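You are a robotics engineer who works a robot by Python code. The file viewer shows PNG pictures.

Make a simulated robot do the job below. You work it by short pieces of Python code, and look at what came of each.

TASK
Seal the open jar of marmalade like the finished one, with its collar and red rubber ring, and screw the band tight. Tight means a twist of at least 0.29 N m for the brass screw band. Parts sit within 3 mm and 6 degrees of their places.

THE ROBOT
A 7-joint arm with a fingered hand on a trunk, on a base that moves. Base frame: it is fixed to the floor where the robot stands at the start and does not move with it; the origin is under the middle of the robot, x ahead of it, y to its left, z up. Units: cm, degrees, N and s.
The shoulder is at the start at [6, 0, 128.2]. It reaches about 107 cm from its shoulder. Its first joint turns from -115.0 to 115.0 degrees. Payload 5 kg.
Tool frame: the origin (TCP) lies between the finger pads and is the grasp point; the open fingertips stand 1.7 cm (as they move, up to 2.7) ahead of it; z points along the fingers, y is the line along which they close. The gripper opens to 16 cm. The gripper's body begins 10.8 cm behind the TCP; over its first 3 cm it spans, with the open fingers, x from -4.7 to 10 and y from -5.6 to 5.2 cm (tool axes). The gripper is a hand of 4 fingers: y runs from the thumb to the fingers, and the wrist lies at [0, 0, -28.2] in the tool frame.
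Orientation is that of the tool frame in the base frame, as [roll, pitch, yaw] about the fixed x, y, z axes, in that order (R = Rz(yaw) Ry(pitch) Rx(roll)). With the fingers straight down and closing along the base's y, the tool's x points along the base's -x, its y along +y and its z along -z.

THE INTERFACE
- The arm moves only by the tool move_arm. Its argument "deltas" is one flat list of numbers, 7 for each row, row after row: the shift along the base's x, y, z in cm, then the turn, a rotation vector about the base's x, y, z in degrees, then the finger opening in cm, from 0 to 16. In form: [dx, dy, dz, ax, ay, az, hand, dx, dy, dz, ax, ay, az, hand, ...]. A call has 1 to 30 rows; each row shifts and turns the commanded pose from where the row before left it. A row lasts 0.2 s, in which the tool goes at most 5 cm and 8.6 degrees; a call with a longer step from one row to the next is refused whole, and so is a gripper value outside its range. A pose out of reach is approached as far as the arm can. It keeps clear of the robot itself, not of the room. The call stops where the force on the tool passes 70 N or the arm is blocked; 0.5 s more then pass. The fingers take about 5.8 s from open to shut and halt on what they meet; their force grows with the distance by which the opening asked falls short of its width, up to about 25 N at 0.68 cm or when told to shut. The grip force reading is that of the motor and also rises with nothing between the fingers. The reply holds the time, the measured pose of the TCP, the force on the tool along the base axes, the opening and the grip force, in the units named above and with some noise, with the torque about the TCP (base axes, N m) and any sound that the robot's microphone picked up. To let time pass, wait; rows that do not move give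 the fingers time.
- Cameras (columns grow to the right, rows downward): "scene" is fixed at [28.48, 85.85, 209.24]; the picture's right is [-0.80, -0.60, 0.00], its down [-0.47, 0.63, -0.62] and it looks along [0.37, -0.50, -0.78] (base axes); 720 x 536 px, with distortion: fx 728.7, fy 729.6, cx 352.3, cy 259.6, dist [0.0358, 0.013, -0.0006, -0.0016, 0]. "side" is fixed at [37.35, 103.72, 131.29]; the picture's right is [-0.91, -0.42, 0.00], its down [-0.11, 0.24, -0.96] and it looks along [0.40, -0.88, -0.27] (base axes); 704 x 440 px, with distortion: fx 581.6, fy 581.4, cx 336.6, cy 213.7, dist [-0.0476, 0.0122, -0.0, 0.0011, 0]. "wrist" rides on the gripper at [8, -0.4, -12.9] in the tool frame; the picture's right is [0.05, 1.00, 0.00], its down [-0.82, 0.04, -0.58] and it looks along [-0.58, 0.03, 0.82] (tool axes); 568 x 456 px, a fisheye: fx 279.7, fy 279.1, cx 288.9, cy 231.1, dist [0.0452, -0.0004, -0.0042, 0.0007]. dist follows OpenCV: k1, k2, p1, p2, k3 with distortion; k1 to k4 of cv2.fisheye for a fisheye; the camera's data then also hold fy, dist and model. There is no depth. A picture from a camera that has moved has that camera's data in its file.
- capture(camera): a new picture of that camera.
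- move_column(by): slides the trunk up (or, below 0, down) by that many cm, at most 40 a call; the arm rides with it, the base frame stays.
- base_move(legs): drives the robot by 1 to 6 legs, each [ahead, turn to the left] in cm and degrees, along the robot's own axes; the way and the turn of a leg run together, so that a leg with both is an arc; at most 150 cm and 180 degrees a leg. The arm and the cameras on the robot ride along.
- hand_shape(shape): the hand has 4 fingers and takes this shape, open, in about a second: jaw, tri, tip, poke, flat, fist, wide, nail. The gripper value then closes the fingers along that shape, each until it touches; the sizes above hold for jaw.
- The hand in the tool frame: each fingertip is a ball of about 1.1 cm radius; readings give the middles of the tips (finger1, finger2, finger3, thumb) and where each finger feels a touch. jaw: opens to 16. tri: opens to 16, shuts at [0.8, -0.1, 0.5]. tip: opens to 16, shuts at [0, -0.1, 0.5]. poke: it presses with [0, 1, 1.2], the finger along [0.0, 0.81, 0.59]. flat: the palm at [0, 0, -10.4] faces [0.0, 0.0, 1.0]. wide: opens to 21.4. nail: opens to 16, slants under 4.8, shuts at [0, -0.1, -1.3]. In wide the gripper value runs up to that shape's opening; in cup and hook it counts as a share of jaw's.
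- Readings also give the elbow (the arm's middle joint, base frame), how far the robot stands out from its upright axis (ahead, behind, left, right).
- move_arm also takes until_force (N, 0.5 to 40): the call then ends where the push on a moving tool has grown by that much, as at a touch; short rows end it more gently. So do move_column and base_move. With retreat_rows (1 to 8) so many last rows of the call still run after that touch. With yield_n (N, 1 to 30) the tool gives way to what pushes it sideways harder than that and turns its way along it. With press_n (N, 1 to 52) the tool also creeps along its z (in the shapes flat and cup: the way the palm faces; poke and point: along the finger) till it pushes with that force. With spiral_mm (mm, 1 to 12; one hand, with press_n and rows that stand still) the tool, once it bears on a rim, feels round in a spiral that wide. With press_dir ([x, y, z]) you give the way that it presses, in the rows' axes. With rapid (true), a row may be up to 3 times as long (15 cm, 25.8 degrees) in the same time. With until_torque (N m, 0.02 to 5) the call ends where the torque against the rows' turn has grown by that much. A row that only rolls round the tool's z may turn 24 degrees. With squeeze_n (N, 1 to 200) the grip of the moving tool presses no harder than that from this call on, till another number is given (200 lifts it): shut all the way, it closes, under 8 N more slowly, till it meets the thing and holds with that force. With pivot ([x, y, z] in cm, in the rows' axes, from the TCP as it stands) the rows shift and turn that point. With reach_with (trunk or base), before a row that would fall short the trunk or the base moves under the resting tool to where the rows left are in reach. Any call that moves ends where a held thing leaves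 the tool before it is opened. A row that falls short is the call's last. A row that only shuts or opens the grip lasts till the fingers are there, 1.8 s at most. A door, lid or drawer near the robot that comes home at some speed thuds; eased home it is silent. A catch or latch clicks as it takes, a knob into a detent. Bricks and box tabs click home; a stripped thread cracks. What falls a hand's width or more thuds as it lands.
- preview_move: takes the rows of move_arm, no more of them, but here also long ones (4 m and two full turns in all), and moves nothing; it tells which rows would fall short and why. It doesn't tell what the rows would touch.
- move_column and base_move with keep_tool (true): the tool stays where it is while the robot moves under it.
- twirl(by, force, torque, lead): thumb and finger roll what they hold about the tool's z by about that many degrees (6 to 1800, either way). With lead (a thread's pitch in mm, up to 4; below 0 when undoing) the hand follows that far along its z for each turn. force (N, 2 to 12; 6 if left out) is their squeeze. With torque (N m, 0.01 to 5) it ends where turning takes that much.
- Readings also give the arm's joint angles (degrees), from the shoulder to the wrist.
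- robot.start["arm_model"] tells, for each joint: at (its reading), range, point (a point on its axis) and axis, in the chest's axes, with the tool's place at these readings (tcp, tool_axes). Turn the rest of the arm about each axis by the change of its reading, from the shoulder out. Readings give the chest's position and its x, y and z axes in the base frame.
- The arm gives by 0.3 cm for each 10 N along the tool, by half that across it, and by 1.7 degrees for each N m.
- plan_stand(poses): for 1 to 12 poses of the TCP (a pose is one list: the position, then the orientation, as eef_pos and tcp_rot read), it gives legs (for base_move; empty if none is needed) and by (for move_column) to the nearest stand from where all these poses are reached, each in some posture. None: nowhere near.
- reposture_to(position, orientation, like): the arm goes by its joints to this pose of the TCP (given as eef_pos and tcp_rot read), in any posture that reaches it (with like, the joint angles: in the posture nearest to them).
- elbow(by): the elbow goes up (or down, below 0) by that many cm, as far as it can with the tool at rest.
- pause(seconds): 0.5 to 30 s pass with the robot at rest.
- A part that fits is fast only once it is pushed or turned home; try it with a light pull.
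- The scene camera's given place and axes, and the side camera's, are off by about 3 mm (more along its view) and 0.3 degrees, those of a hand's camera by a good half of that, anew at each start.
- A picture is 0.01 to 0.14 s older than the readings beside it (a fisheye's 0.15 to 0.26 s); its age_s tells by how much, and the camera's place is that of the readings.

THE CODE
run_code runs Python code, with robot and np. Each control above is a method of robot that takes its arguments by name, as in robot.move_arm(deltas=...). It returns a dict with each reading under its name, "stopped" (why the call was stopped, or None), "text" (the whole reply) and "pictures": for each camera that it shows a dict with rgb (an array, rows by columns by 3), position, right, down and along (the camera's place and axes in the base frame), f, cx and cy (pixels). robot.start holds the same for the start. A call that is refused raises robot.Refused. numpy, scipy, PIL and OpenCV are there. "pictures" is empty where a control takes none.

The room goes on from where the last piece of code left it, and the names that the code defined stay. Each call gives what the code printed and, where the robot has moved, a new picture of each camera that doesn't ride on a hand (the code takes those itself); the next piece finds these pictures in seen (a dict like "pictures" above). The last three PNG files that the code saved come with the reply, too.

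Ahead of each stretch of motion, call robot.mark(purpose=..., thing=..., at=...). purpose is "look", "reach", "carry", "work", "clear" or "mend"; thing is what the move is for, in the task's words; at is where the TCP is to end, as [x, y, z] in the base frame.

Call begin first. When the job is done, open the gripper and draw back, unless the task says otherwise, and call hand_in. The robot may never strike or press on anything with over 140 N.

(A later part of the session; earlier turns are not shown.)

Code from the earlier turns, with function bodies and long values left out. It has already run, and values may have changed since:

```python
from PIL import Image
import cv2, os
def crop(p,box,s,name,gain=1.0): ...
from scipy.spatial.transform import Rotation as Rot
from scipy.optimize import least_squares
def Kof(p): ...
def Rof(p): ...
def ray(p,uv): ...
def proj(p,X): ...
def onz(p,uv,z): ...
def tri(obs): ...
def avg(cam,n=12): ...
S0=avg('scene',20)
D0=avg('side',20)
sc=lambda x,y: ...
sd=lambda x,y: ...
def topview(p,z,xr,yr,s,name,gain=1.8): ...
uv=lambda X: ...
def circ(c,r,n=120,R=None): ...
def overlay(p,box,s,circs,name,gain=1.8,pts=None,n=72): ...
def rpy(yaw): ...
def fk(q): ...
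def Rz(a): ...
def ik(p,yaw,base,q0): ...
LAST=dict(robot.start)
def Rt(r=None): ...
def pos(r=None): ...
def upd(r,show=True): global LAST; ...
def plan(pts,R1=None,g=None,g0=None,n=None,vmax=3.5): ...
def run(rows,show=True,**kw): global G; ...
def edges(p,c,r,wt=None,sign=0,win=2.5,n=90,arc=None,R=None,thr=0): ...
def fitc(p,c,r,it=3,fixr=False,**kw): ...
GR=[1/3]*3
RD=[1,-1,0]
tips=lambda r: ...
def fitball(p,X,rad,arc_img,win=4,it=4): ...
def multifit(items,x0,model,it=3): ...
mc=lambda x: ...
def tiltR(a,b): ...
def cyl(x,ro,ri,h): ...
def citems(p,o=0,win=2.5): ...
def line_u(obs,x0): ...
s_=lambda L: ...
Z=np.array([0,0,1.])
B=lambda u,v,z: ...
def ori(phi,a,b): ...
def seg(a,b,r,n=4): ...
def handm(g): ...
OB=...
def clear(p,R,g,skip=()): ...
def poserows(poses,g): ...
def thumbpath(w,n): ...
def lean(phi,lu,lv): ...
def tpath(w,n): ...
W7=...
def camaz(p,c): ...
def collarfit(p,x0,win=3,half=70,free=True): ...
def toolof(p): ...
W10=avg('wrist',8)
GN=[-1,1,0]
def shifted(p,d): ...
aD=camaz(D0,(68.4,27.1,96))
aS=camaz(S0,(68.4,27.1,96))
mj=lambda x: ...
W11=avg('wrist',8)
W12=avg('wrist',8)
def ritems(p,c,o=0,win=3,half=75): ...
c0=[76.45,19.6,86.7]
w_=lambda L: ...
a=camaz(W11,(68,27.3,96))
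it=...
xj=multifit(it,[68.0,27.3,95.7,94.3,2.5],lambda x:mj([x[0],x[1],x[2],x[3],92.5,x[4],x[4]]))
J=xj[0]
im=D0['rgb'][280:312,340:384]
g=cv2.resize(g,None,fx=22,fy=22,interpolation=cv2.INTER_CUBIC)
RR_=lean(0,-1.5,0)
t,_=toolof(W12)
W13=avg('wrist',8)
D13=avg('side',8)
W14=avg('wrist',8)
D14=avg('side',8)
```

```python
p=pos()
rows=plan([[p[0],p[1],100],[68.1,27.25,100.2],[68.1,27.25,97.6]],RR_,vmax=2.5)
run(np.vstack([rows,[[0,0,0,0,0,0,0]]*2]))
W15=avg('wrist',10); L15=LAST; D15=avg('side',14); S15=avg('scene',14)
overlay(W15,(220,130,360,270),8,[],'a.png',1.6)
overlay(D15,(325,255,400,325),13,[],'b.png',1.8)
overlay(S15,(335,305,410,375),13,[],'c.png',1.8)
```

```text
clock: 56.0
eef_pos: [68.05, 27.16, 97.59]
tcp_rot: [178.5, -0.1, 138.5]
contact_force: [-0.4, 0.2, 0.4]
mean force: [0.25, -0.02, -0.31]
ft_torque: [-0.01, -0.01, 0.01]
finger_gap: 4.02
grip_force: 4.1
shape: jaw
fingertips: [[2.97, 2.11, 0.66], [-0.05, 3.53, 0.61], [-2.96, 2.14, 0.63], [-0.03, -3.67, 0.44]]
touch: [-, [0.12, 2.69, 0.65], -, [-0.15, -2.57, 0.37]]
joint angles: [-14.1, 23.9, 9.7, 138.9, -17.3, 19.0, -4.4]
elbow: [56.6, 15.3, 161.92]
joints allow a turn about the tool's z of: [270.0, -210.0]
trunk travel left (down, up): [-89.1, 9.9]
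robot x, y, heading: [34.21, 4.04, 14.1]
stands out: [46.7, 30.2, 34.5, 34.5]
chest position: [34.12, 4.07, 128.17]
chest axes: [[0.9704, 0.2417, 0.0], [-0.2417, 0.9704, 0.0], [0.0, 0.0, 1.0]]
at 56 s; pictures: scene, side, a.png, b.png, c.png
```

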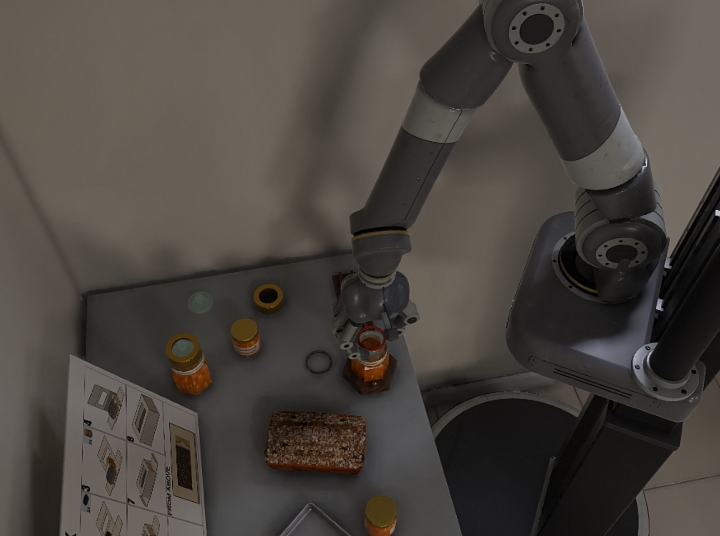

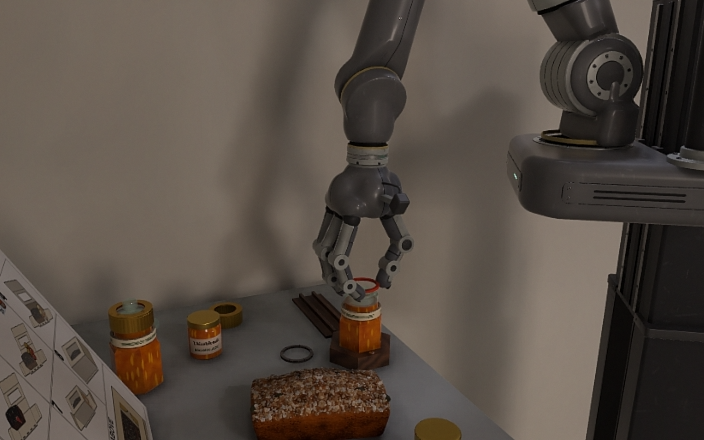

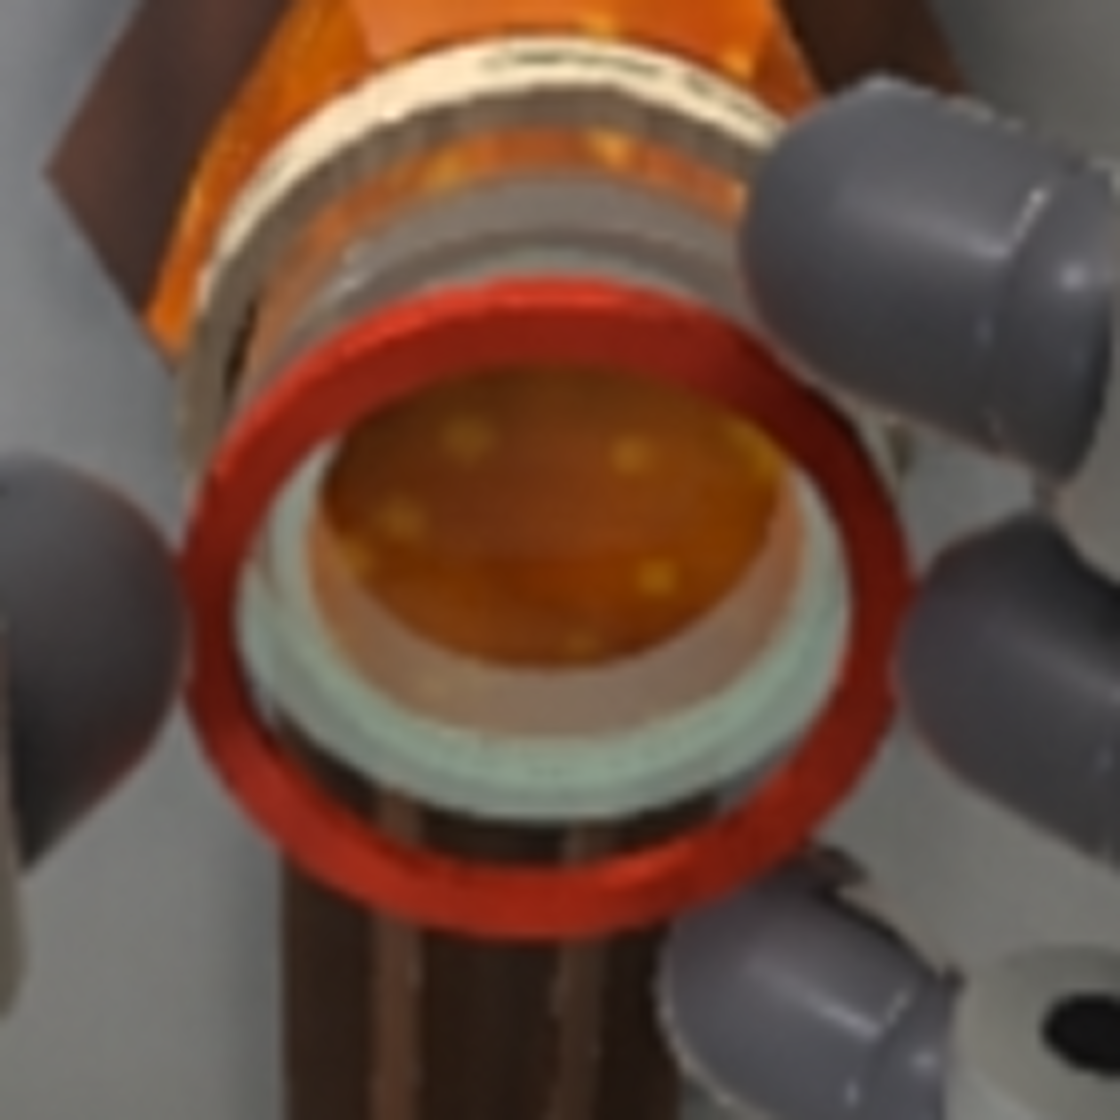

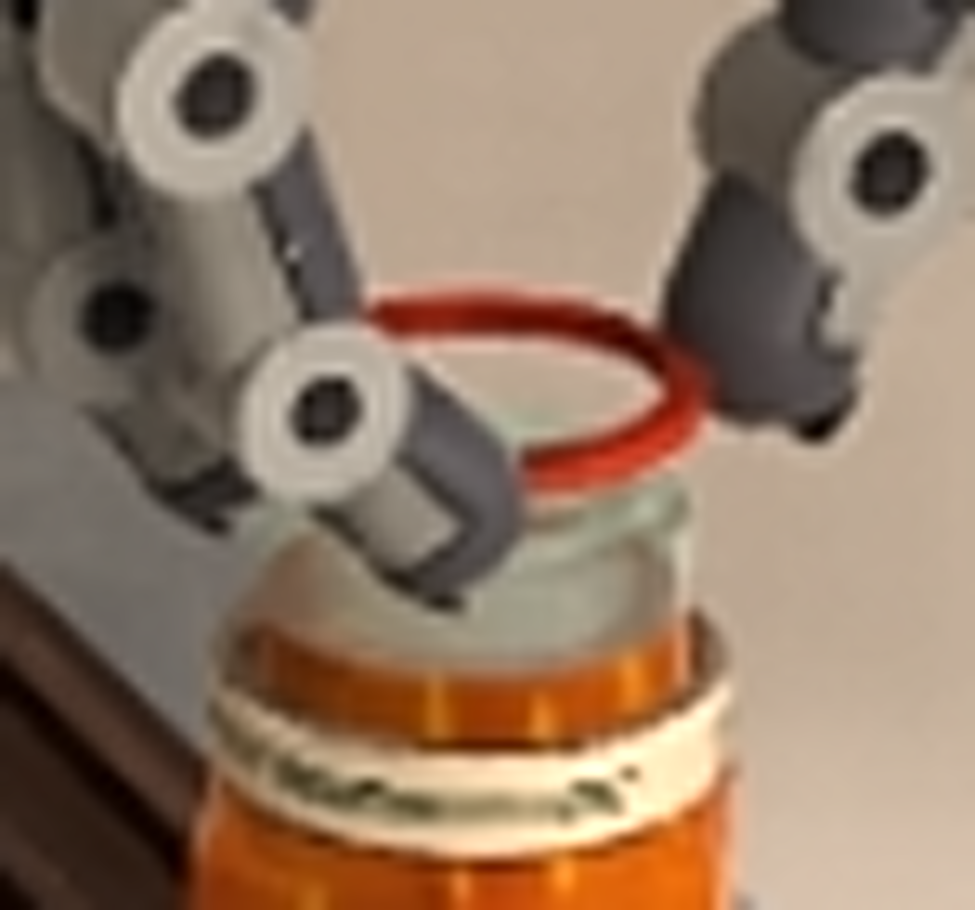

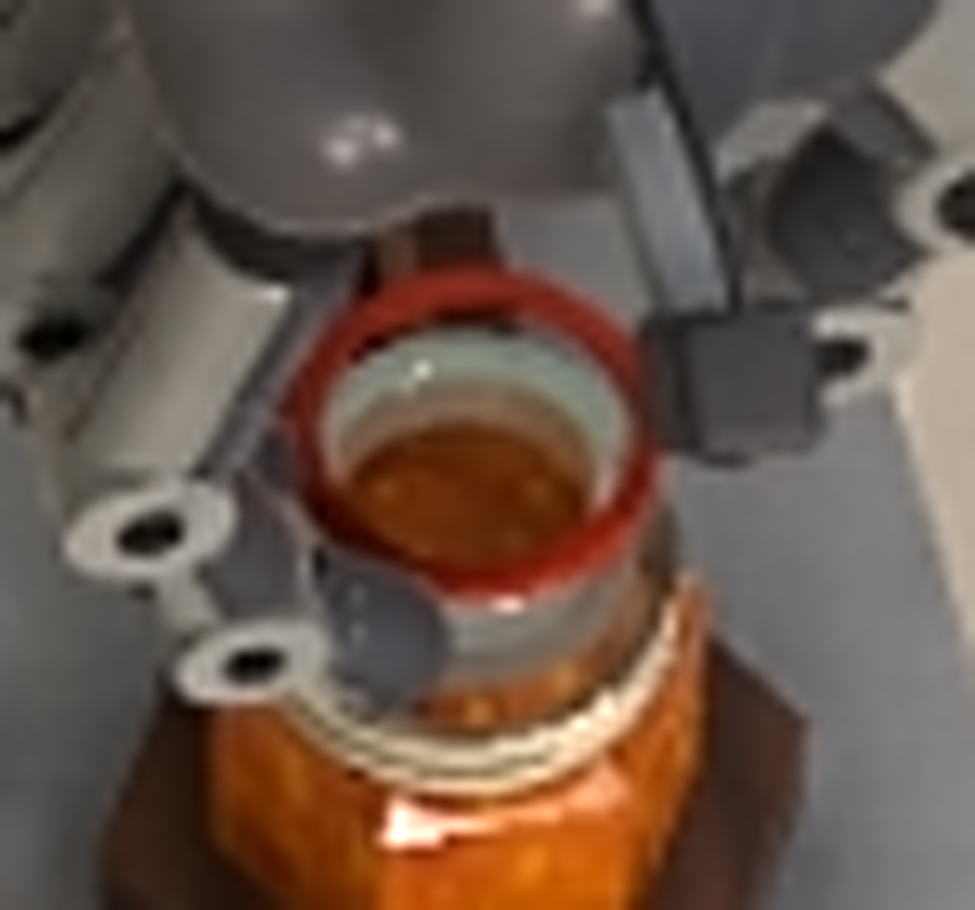

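```python
def jointfit(items,x0,model,cams,it=3,prior=None):
    """as multifit, with a pixel offset for each fixed camera named in cams; items: (picture, cam key, circle, options)"""
    n=len(x0); x=np.r_[x0,np.concatenate([cams[k] for k in cams])].astype(float); keys=list(cams)
    def cam(p,key,x):
        if key not in keys: return p
        i=n+2*keys.index(key); q=dict(p); q['cx']=p['cx']+x[i]; q['cy']=p['cy']+x[i+1]; return q
    for _ in range(it):
        M=model(x[:n]); E=[]
        for p,key,k,kw in items:
            e=edges(cam(p,key,x),M[k][0],M[k][1],R=M[k][2],**kw)
            if len(e): E.append((p,key,k,e))
        def f(x,split=False):
            M=model(x[:n]); res=[]
            for p,key,k,e in E:
                q=proj(cam(p,key,x),circ(M[k][0],M[k][1],180,M[k][2])); j=np.argmin(((e[:,None]-q[None])**2).sum(2),1)
                tg=np.roll(q,-1,0)-np.roll(q,1,0); tg/=np.linalg.norm(tg,axis=1,keepdims=True); d=e-q[j]
                res.append(d[:,0]*tg[j,1]-d[:,1]*tg[j,0])
            if split: return res
            if prior: res.append(np.array(prior(x)))
            return np.concatenate(res)
        s=least_squares(f,x,loss='soft_l1',f_scale=.25); x=s.x
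    print([(e[1],e[2],len(r),round(float(np.median(r)),2),round(float(r.std()),2)) for e,r in zip(E,f(x,True))])
    return x,(lambda p,key:cam(p,key,x))
a=camaz(W15,(68,27.3,96))
def mod(x):
    j=B(x[0],x[1],0); r=B(x[5],x[6],x[7]); R=tiltR(x[8],x[9])
    return [(j+x[2]*Z,x[4],None),(j+x[3]*Z,x[4],None)]+[(r,2.36+s*x[10+i],R) for i in range(3) for s in (1,-1)]
K=dict(wt=RD,thr=3)
it=[(W15,'W',0,dict(wt=GR,sign=-1,arc=[(a+125,a+215)],win=2.5)),(W15,'W',0,dict(wt=GR,sign=1,arc=[(a-30,a+25)],win=1.5)),(W15,'W',1,dict(wt=[0,0,1],sign=-1,arc=[(a-38,a+38)],win=3)),
 (D0,'D',0,dict(wt=GN,sign=-1,arc=[(aD+90,aD+135),(aD+225,aD+270)],win=1.8)),(S0,'S',0,dict(wt=GR,sign=-1,arc=[(aS+165,aS+250)],win=1.5)),(D0,'D',1,dict(wt=[0,0,1],sign=-1,arc=[(aD-45,aD+45)],win=1.8)),(S0,'S',1,dict(wt=[0,0,1],sign=-1,arc=[(aS-75,aS+75)],win=1.8)),
 (W15,'W',2,dict(sign=-1,arc=[(a-40,a+40),(a+70,a+290)],**K)),(W15,'W',3,dict(sign=1,arc=[(a-40,a+40),(a+70,a+290)],**K)),
 (S15,'S',4,dict(sign=-1,arc=[(aS,aS+290)],win=2,**K)),(S15,'S',5,dict(sign=1,arc=[(aS+55,aS+290)],win=2,**K)),
 (D15,'D',6,dict(sign=-1,arc=[(aD+20,aD+205)],win=2,**K)),(D15,'D',7,dict(sign=1,arc=[(aD+20,aD+205)],win=2,**K))]
oS=(proj(S0,(68.47,27.08,95.65))-proj(S0,B(65.55,-32.7,95.7)))[0]; oD=(proj(D0,(68.47,27.08,95.65))-proj(D0,B(65.55,-32.7,95.7)))[0]
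x,cm=jointfit(it,[65.55,-32.7,95.7,94.4,2.5,65.45,-32.75,97.1,0,0,.28,.33,.4],mod,{'S':oS,'D':oD},it=4,prior=lambda x:[(x[4]-2.5)*30])
print(x); x15=x
print('tool',uv(toolof(W15)[0]),toolof(W15)[0])
M=mod(x)
overlay(W15,(220,130,360,270),8,M[:4],'a.png',1.6)
overlay(cm(D15,'D'),(325,255,400,325),13,M[:2]+M[6:],'b.png',1.8)
overlay(cm(S15,'S'),(335,305,410,375),13,M[:2]+M[4:6],'c.png',1.8)
```

```text
[('W', 0, 23, -0.08, 0.17), ('W', 0, 14, -0.03, 0.12), ('W', 1, 19, 0.6, 1.04), ('D', 0, 22, 0.13, 0.2), ('S', 0, 21, -0.09, 0.13), ('D', 1, 23, 0.12, 0.13), ('S', 1, 37, -0.29, 0.37), ('W', 2, 75, -0.1, 0.66), ('W', 3, 75, 0.1, 0.93), ('S', 4, 72, -0.09, 0.28), ('S', 5, 57, -0.1, 0.24), ('D', 6, 46, -0.1, 0.35), ('D', 7, 46, 0.48, 0.66)]
[ 65.429 -32.894  95.302  94.182   2.574  65.326 -32.848  96.694  -2.441
   0.64    0.285   0.311   0.402  -1.915  -1.499  -2.796  -1.688]
tool [[ 65.453 -32.807]] [68.014 27.103 97.397]
at 56 s; pictures: a.png, b.png, c.png
```

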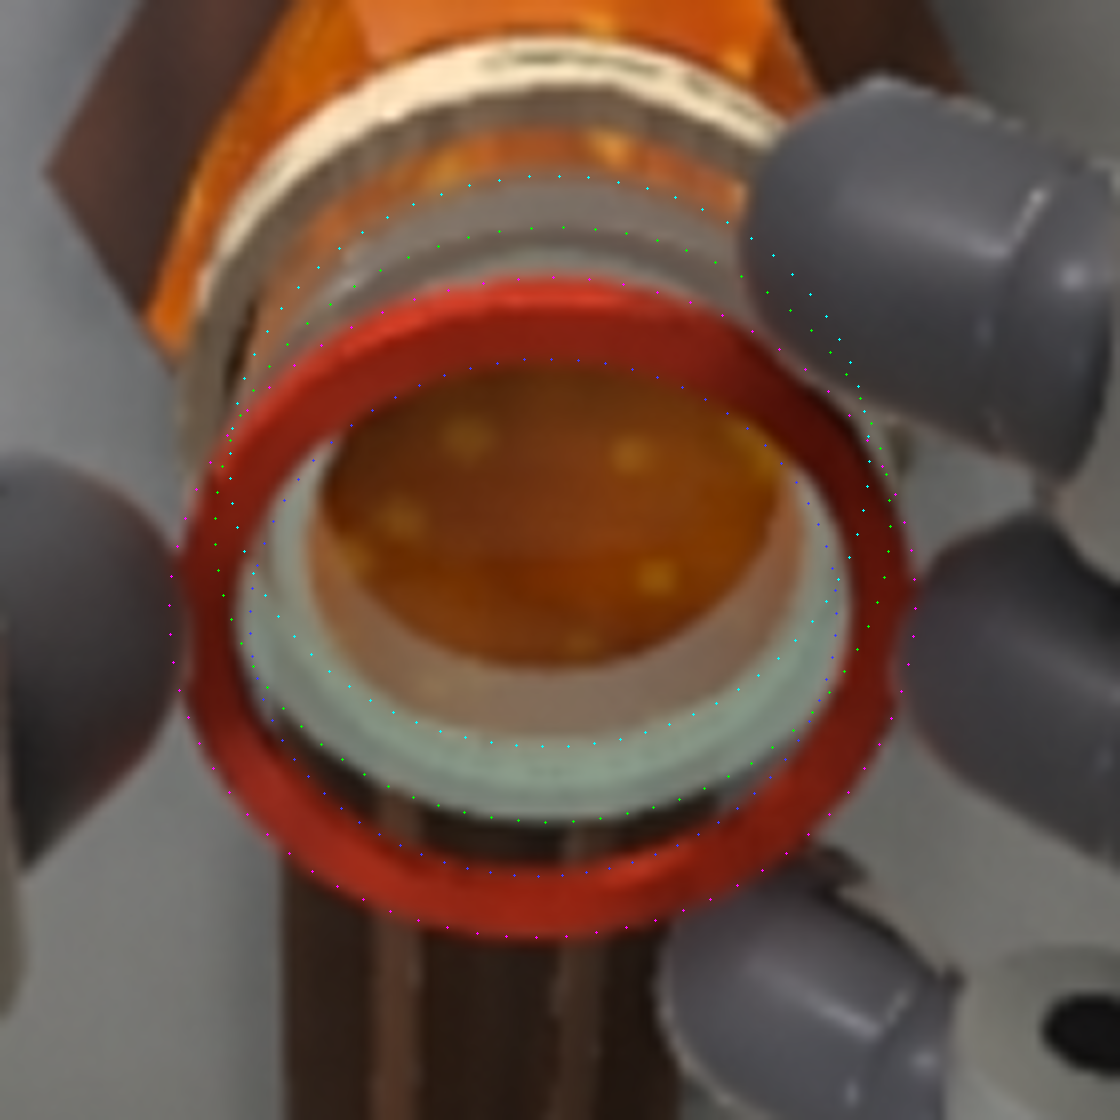

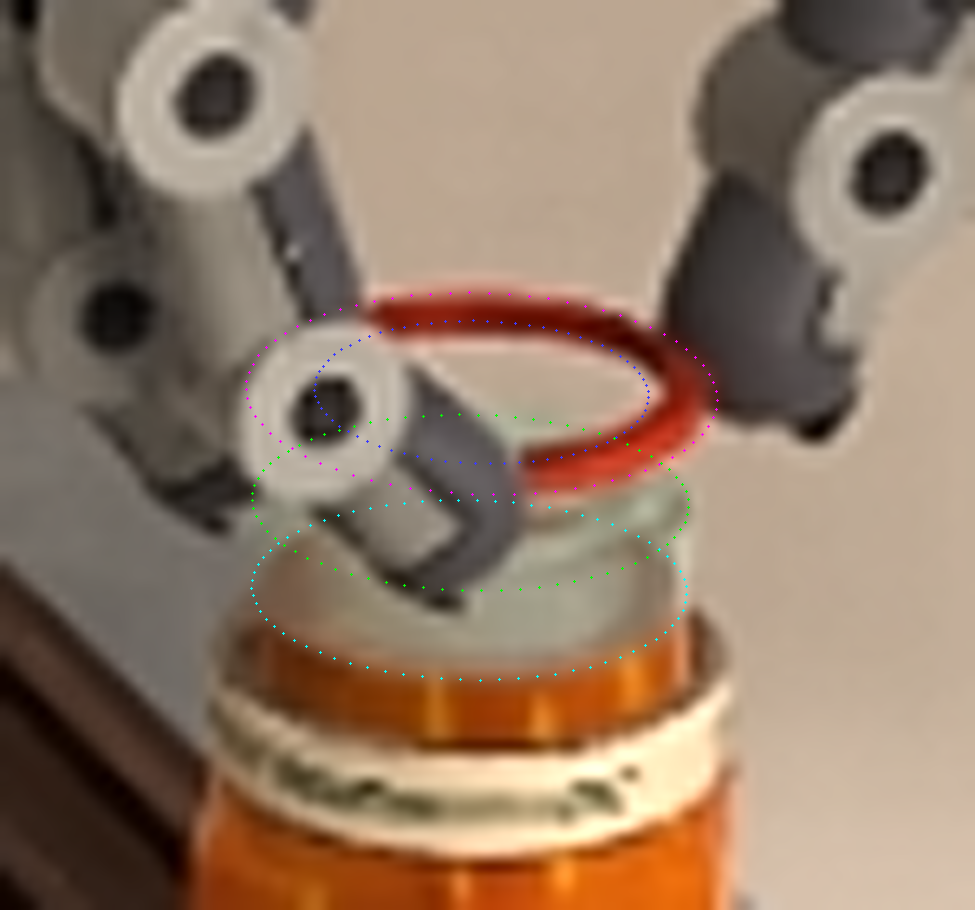

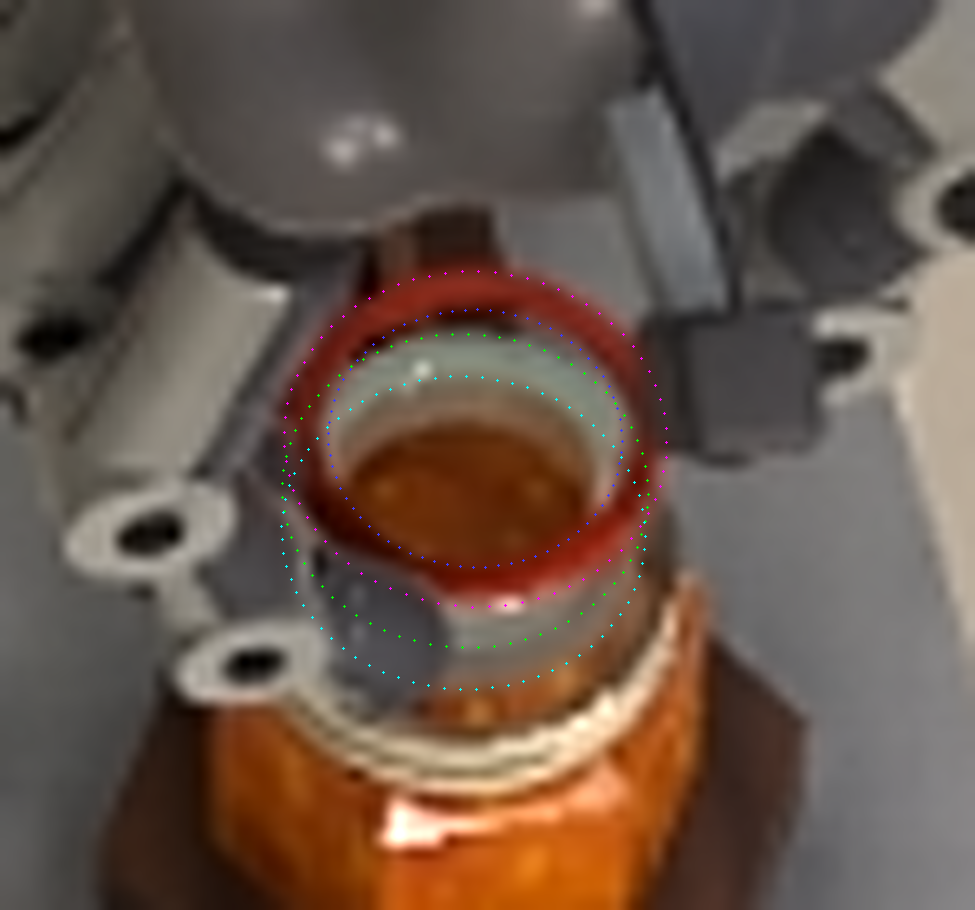

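```python
d=B(.11,-.02,0)
run([[d[0],d[1],-.3,0,0,0,0],[0,0,-.25,0,0,0,0]]+[[0,0,-.12,0,0,0,0]]*9,until_force=2)
W16=avg('wrist',10); L16=LAST; D16=avg('side',14); S16=avg('scene',14)
overlay(W16,(220,130,360,270),8,[],'a.png',1.6)
overlay(D16,(325,255,400,325),13,[],'b.png',1.8)
overlay(S16,(335,305,410,375),13,[],'c.png',1.8)
```

```text
clock: 58.4
eef_pos: [68.08, 27.19, 96.45]
tcp_rot: [178.5, -0.1, 138.5]
contact_force: [-0.4, -0.5, 1.7]
ft_torque: [-0.01, -0.01, 0.04]
finger_gap: 4.02
grip_force: 3.4
shape: jaw
fingertips: [[2.97, 2.11, 0.66], [-0.05, 3.53, 0.61], [-2.96, 2.14, 0.63], [-0.03, -3.67, 0.44]]
touch: [-, [0.14, 2.61, 0.59], -, [-0.05, -2.62, 0.39]]
joint angles: [-15.1, 25.9, 8.6, 138.6, -17.5, 16.9, -3.2]
elbow: [57.54, 15.97, 161.21]
joints allow a turn about the tool's z of: [270.0, -210.0]
trunk travel left (down, up): [-89.1, 9.9]
robot x, y, heading: [34.21, 4.04, 14.1]
stands out: [46.8, 30.2, 34.5, 34.5]
chest position: [34.12, 4.09, 128.17]
chest axes: [[0.9704, 0.2417, -0.0001], [-0.2417, 0.9704, -0.0001], [0.0, 0.0001, 1.0]]
stopped in row 9: the force on the tool changed by as much as was asked; the commanded pose now lies on the row's line, as far along as the tool got
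at 58 s; pictures: scene, side, a.png, b.png, c.png
```

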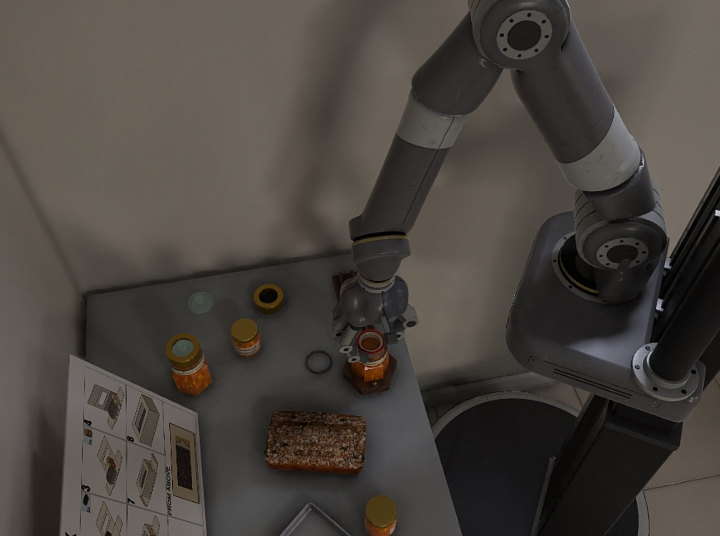

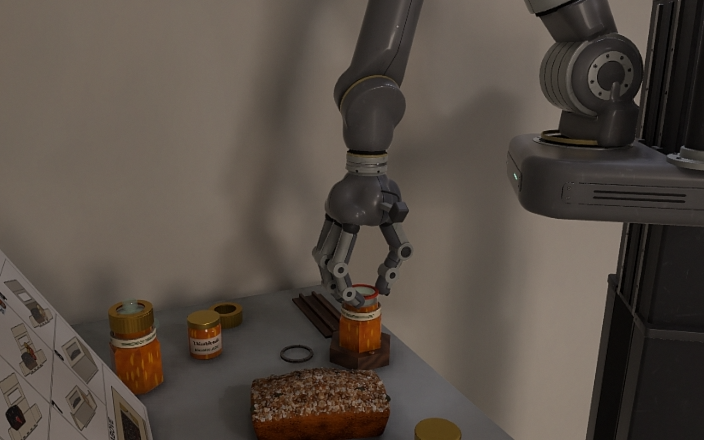

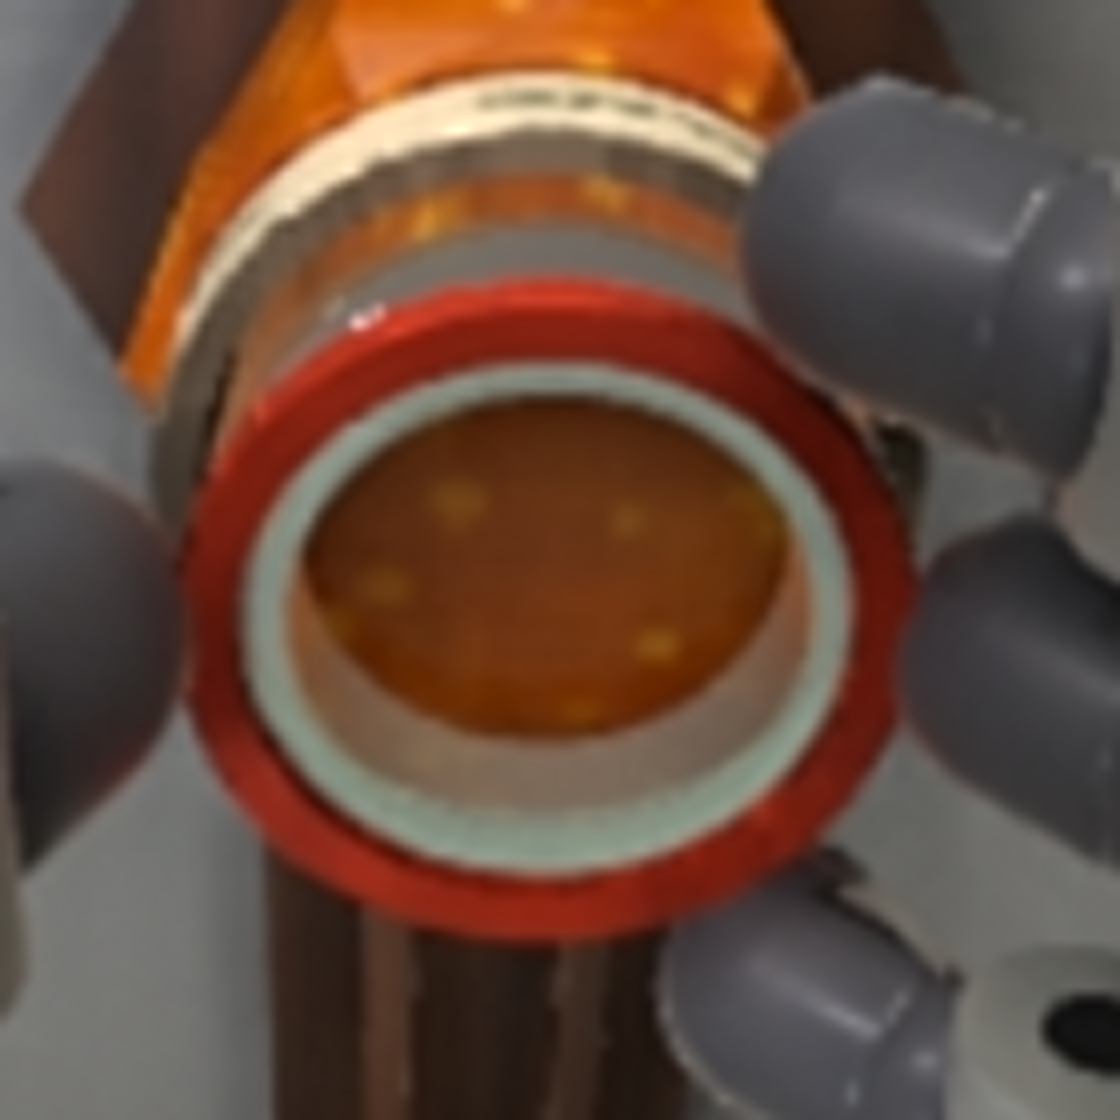

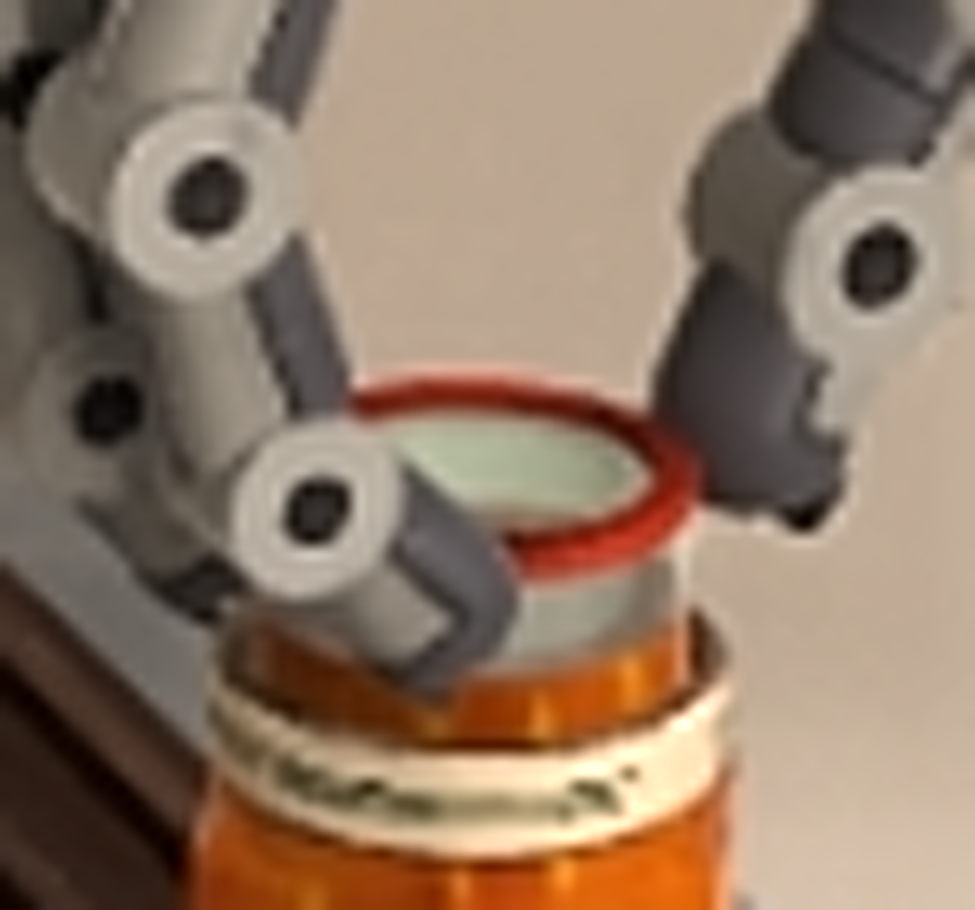

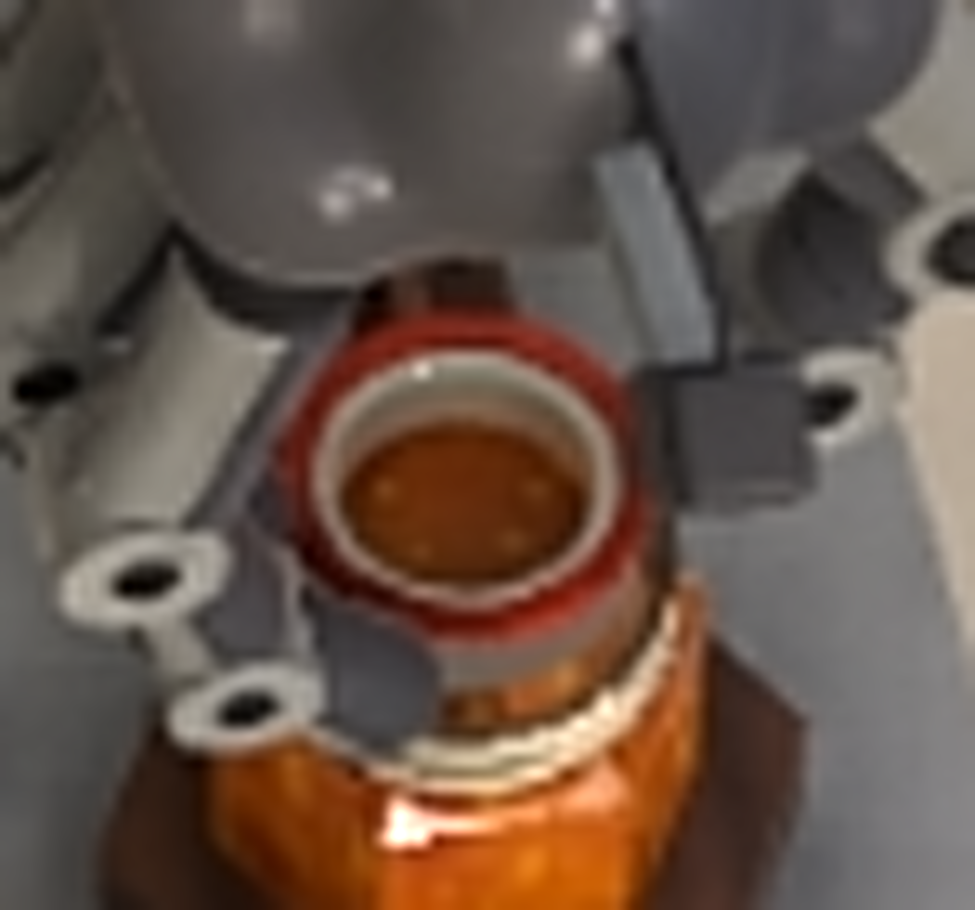

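```python
robot.mark(purpose='clear',thing='red rubber ring',at=[68.1,27.2,100.0])
run([[0,0,0,0,0,0,6.8]])
W17=avg('wrist',8); L17=LAST
OB.pop('red'); OB['jar']=(65.5,-32.7,3.3,96.3)
def check(rows,skip=(),start=0):
    pp,RR=pos(),Rt(); cl=[]
    for r in rows:
        pp=pp+r[:3]; RR=Rot.from_rotvec(np.radians(r[3:6])).as_matrix()@RR; cl.append(clear(pp,RR,max(r[6],2),skip))
    return {k:min(c.get(k,4) for c in cl[start:]) for k in ['wall','fingz']+list(OB)}
p=pos(); tgt=B(96.45,-55.05,90.8)
robot.mark(purpose='reach',thing='glass lid',at=[float(x) for x in B(96.45,-55.05,87.8)])
rows=plan([[p[0],p[1],101.5],[tgt[0],tgt[1],98],tgt],RR_,vmax=3.8)
n=len(rows); rows[:,6]=np.interp(np.arange(n),[4,n-3],[6.8,3.8])
m=check(rows,start=3); print(n,m)
if min(m.values())>1.2:
    run(np.vstack([rows,[[0,0,0,0,0,0,3.8]]*2]))
    W18=avg('wrist',10); L18=LAST; D18=avg('side',14); S18=avg('scene',14)
    overlay(W18,(190,100,400,270),5,[],'a.png',1.6)
    a_=overlay(D18,(335,275,390,335),12,[],None,1.8); b_=overlay(S18,(343,320,398,380),12,[],None,1.8); Image.fromarray(np.hstack([a_,b_])).save('b.png')
    overlay(W17,(220,130,360,270),7,[],'c.png',1.6)
```

```text
clock: 59.6
eef_pos: [68.08, 27.19, 96.43]
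tcp_rot: [178.5, -0.1, 138.5]
contact_force: [0.0, -1.2, 0.2]
mean force: [-0.08, 0.21, 0.58]
ft_torque: [0.02, -0.03, -0.02]
finger_gap: 6.83
grip_force: 0.0
shape: jaw
fingertips: [[3.04, 4.35, 0.6], [0.03, 4.5, 0.66], [-2.96, 4.41, 0.6], [0.1, -4.75, 0.45]]
joint angles: [-15.1, 25.9, 8.6, 138.6, -17.5, 16.9, -3.1]
elbow: [57.39, 15.98, 161.02]
joints allow a turn about the tool's z of: [270.0, -210.0]
trunk travel left (down, up): [-89.1, 9.9]
robot x, y, heading: [34.21, 4.04, 14.1]
stands out: [47.9, 30.2, 34.5, 34.5]
chest position: [34.13, 4.08, 128.17]
chest axes: [[0.9704, 0.2417, -0.0001], [-0.2417, 0.9704, -0.0001], [0.0, 0.0001, 1.0]] 

19 {'wall': 1.9, 'fingz': 3.9, 'band': 4, 'small': 4, 'jar': 2.7, 'grey': 4, 'fin': 4, 'lid': 1.4}
clock: 64.0
eef_pos: [105.38, 35.55, 90.72]
tcp_rot: [178.3, -0.2, 138.2]
contact_force: [-0.7, -0.6, 0.3]
mean force: [-0.6, 0.14, -0.19]
ft_torque: [-0.02, 0.02, -0.02]
finger_gap: 3.92
grip_force: 0.1
shape: jaw
fingertips: [[3.01, 2.96, 0.67], [0.04, 2.99, 0.57], [-2.94, 3.01, 0.59], [-0.01, -3.18, 0.42]]
joint angles: [-5.7, 68.1, 9.1, 59.0, -25.9, 60.7, -35.5]
elbow: [75.06, 19.02, 139.16]
joints allow a turn about the tool's z of: [250.0, -150.0]
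trunk travel left (down, up): [-89.1, 9.9]
robot x, y, heading: [34.21, 4.04, 14.1]
stands out: [85.4, 30.2, 34.5, 34.5]
chest position: [34.12, 4.08, 128.17]
chest axes: [[0.9704, 0.2417, 0.0], [-0.2417, 0.9704, -0.0001], [0.0, 0.0001, 1.0]]
at 64 s; pictures: scene, side, a.png, b.png, c.png
```

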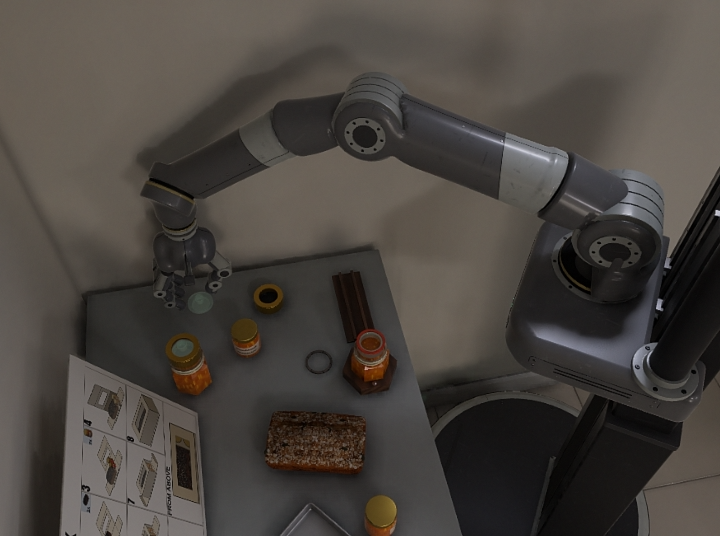

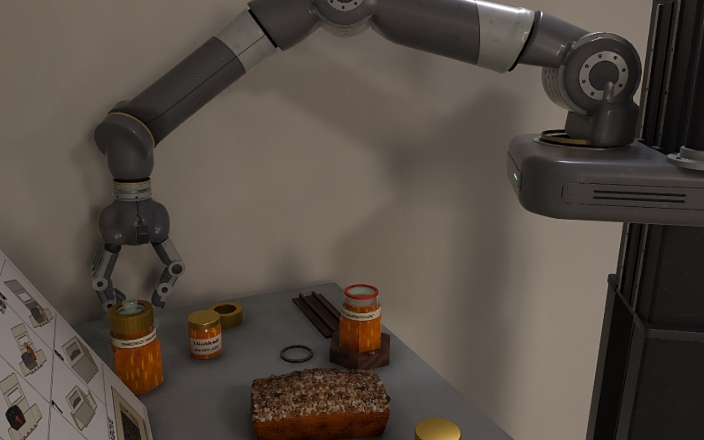

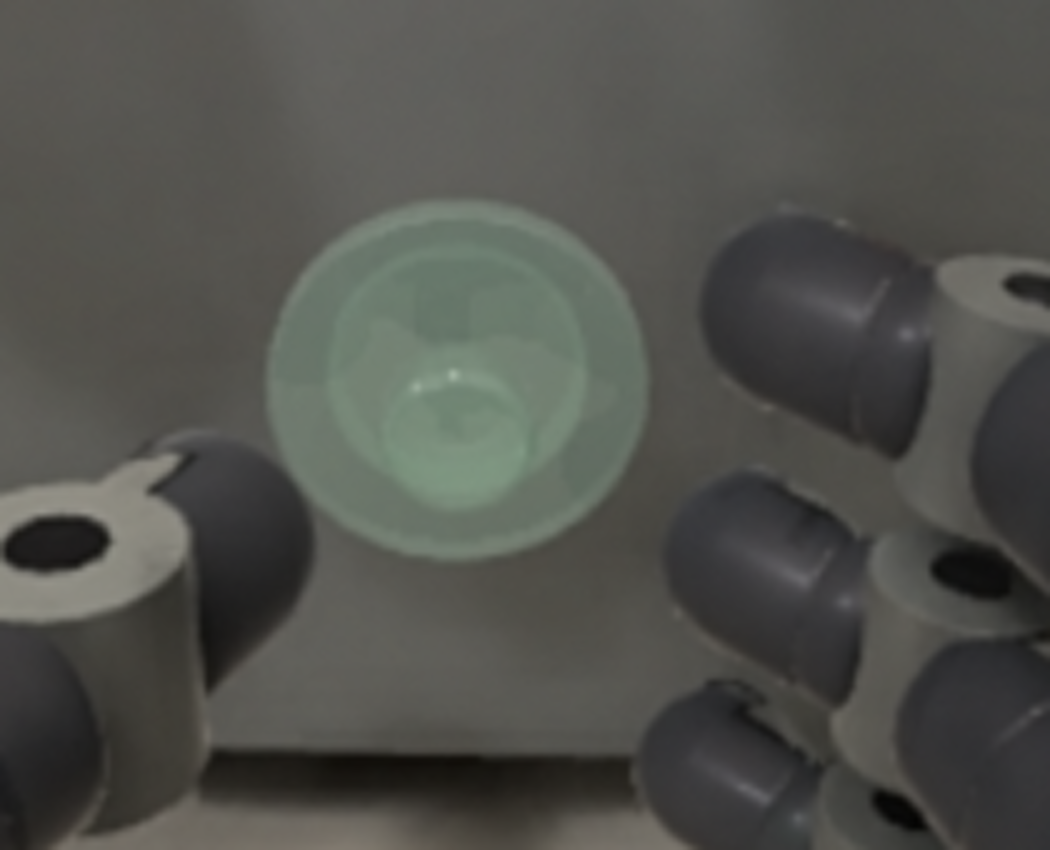

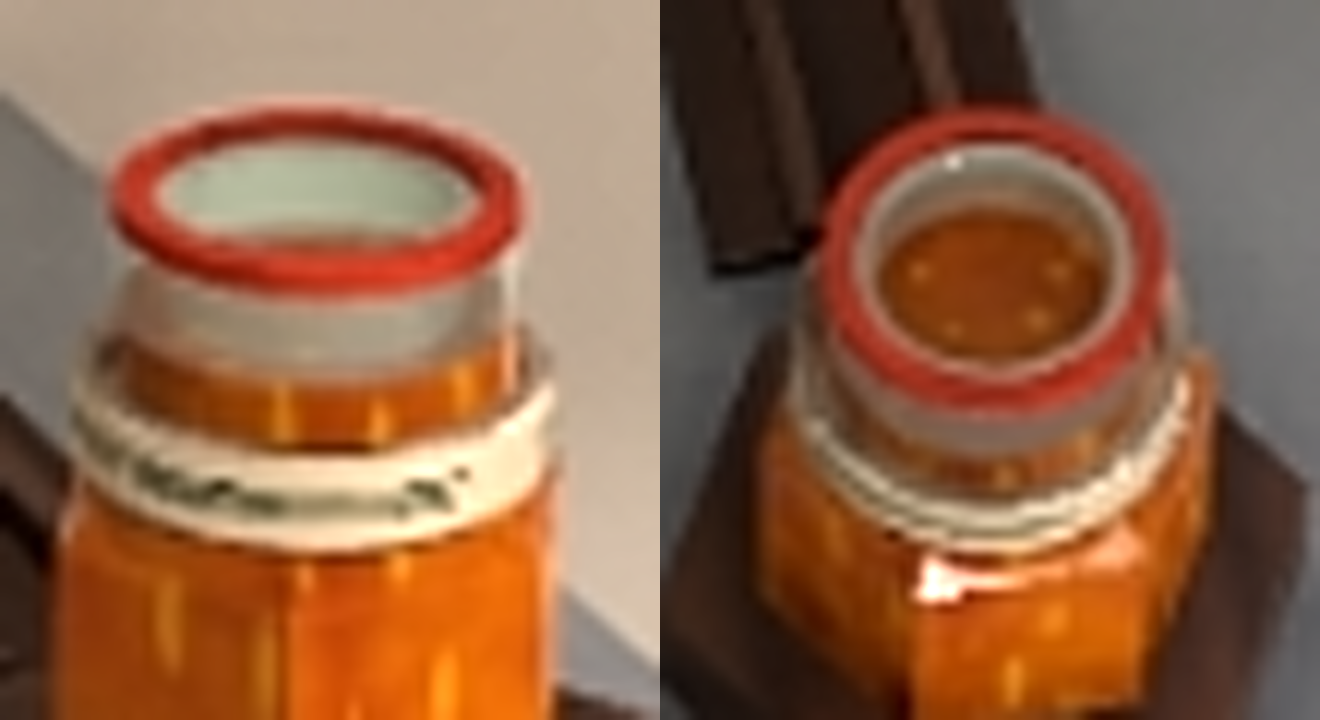

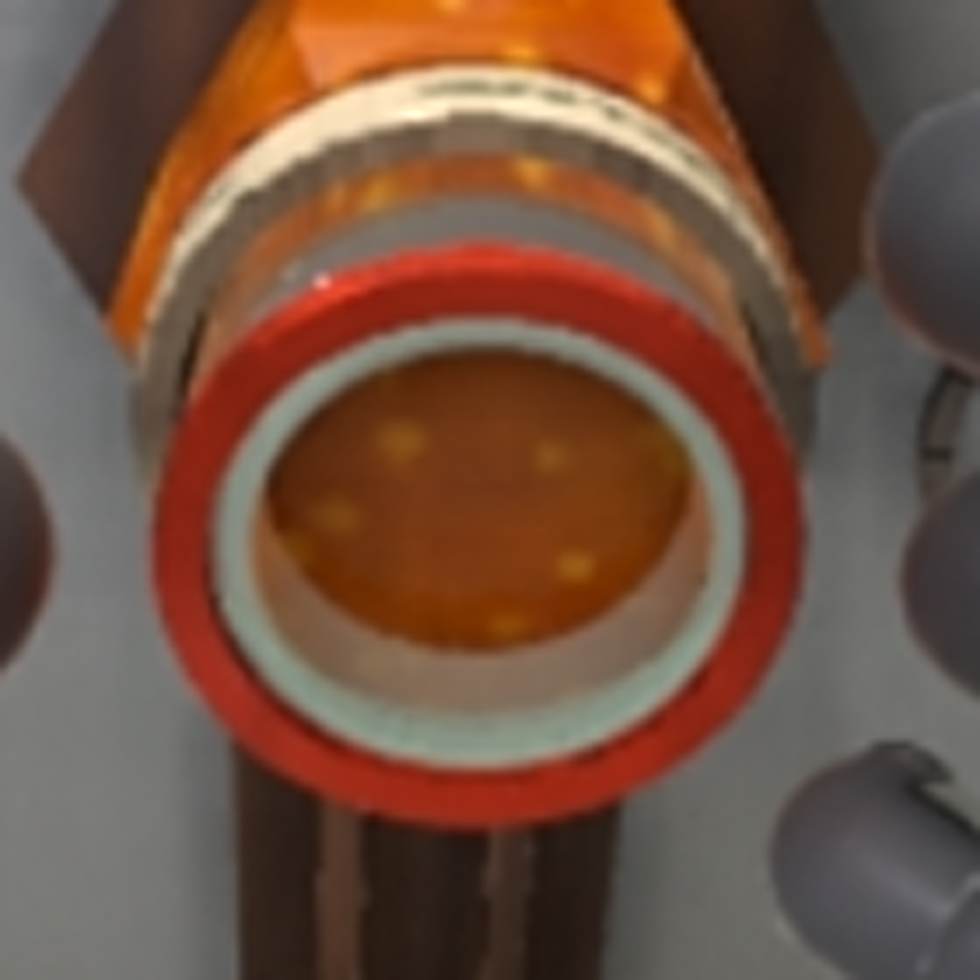

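```python
a=camaz(W18,(105.2,35.4,86))
def mod(x):
    c=B(x[0],x[1],0); return [(c+x[2]*Z,x[3],None),(c+x[4]*Z,x[3],None),(c+85.12*Z,x[5],None),(c+x[6]*Z,x[7],None)]
K=dict(wt=[-1,1.6,0],sign=-1,win=3)
it=[(W18,'W',0,dict(arc=[(a+115,a+270)],**K)),(W18,'W',1,dict(arc=[(a-70,a+70)],**K)),(W18,'W',2,dict(arc=[(a-75,a+75)],**K)),(W18,'W',3,dict(arc=[(a+70,a+290)],**K))]
c=uv(onz(W18,[(281,175)],85.8))[0]
x,_=jointfit(it,[c[0],c[1],86.0,2.6,85.6,1.75,87.4,.95],mod,{'S':[0,0]},prior=lambda x:[(x[3]-2.6)*10,(x[2]-x[4]-.4)*10]); print(x); xl=x
print('tool',uv(toolof(W18)[0]),toolof(W18)[0],uv(pos()))
overlay(W18,(235,130,330,220),11,mod(x),'a.png',2.0,n=48)
# finished jar's knob for the heights
overlay(D0,(105,293,165,345),18,[((94.12,48.84,97.14),3.03),((94.12,48.84,94.6),3.03),((94.12,48.84,98.3),.95),((94.12,48.84,97.5),.95),((94.12,48.84,96.8),.65)],'b.png',2.0,n=48)
```

```text
[('W', 0, 39, -0.0, 0.16), ('W', 1, 35, 0.0, 0.15), ('W', 2, 38, 0.0, 0.15), ('W', 3, 54, -0.01, 0.66)]
[ 96.132 -55.11   86.167   2.618  85.728   1.821  87.689   0.928   0.
   0.   ]
tool [[ 96.61  -55.205]] [105.456  35.498  90.678] [[ 96.599 -55.113]]
at 64 s; pictures: a.png, b.png
```

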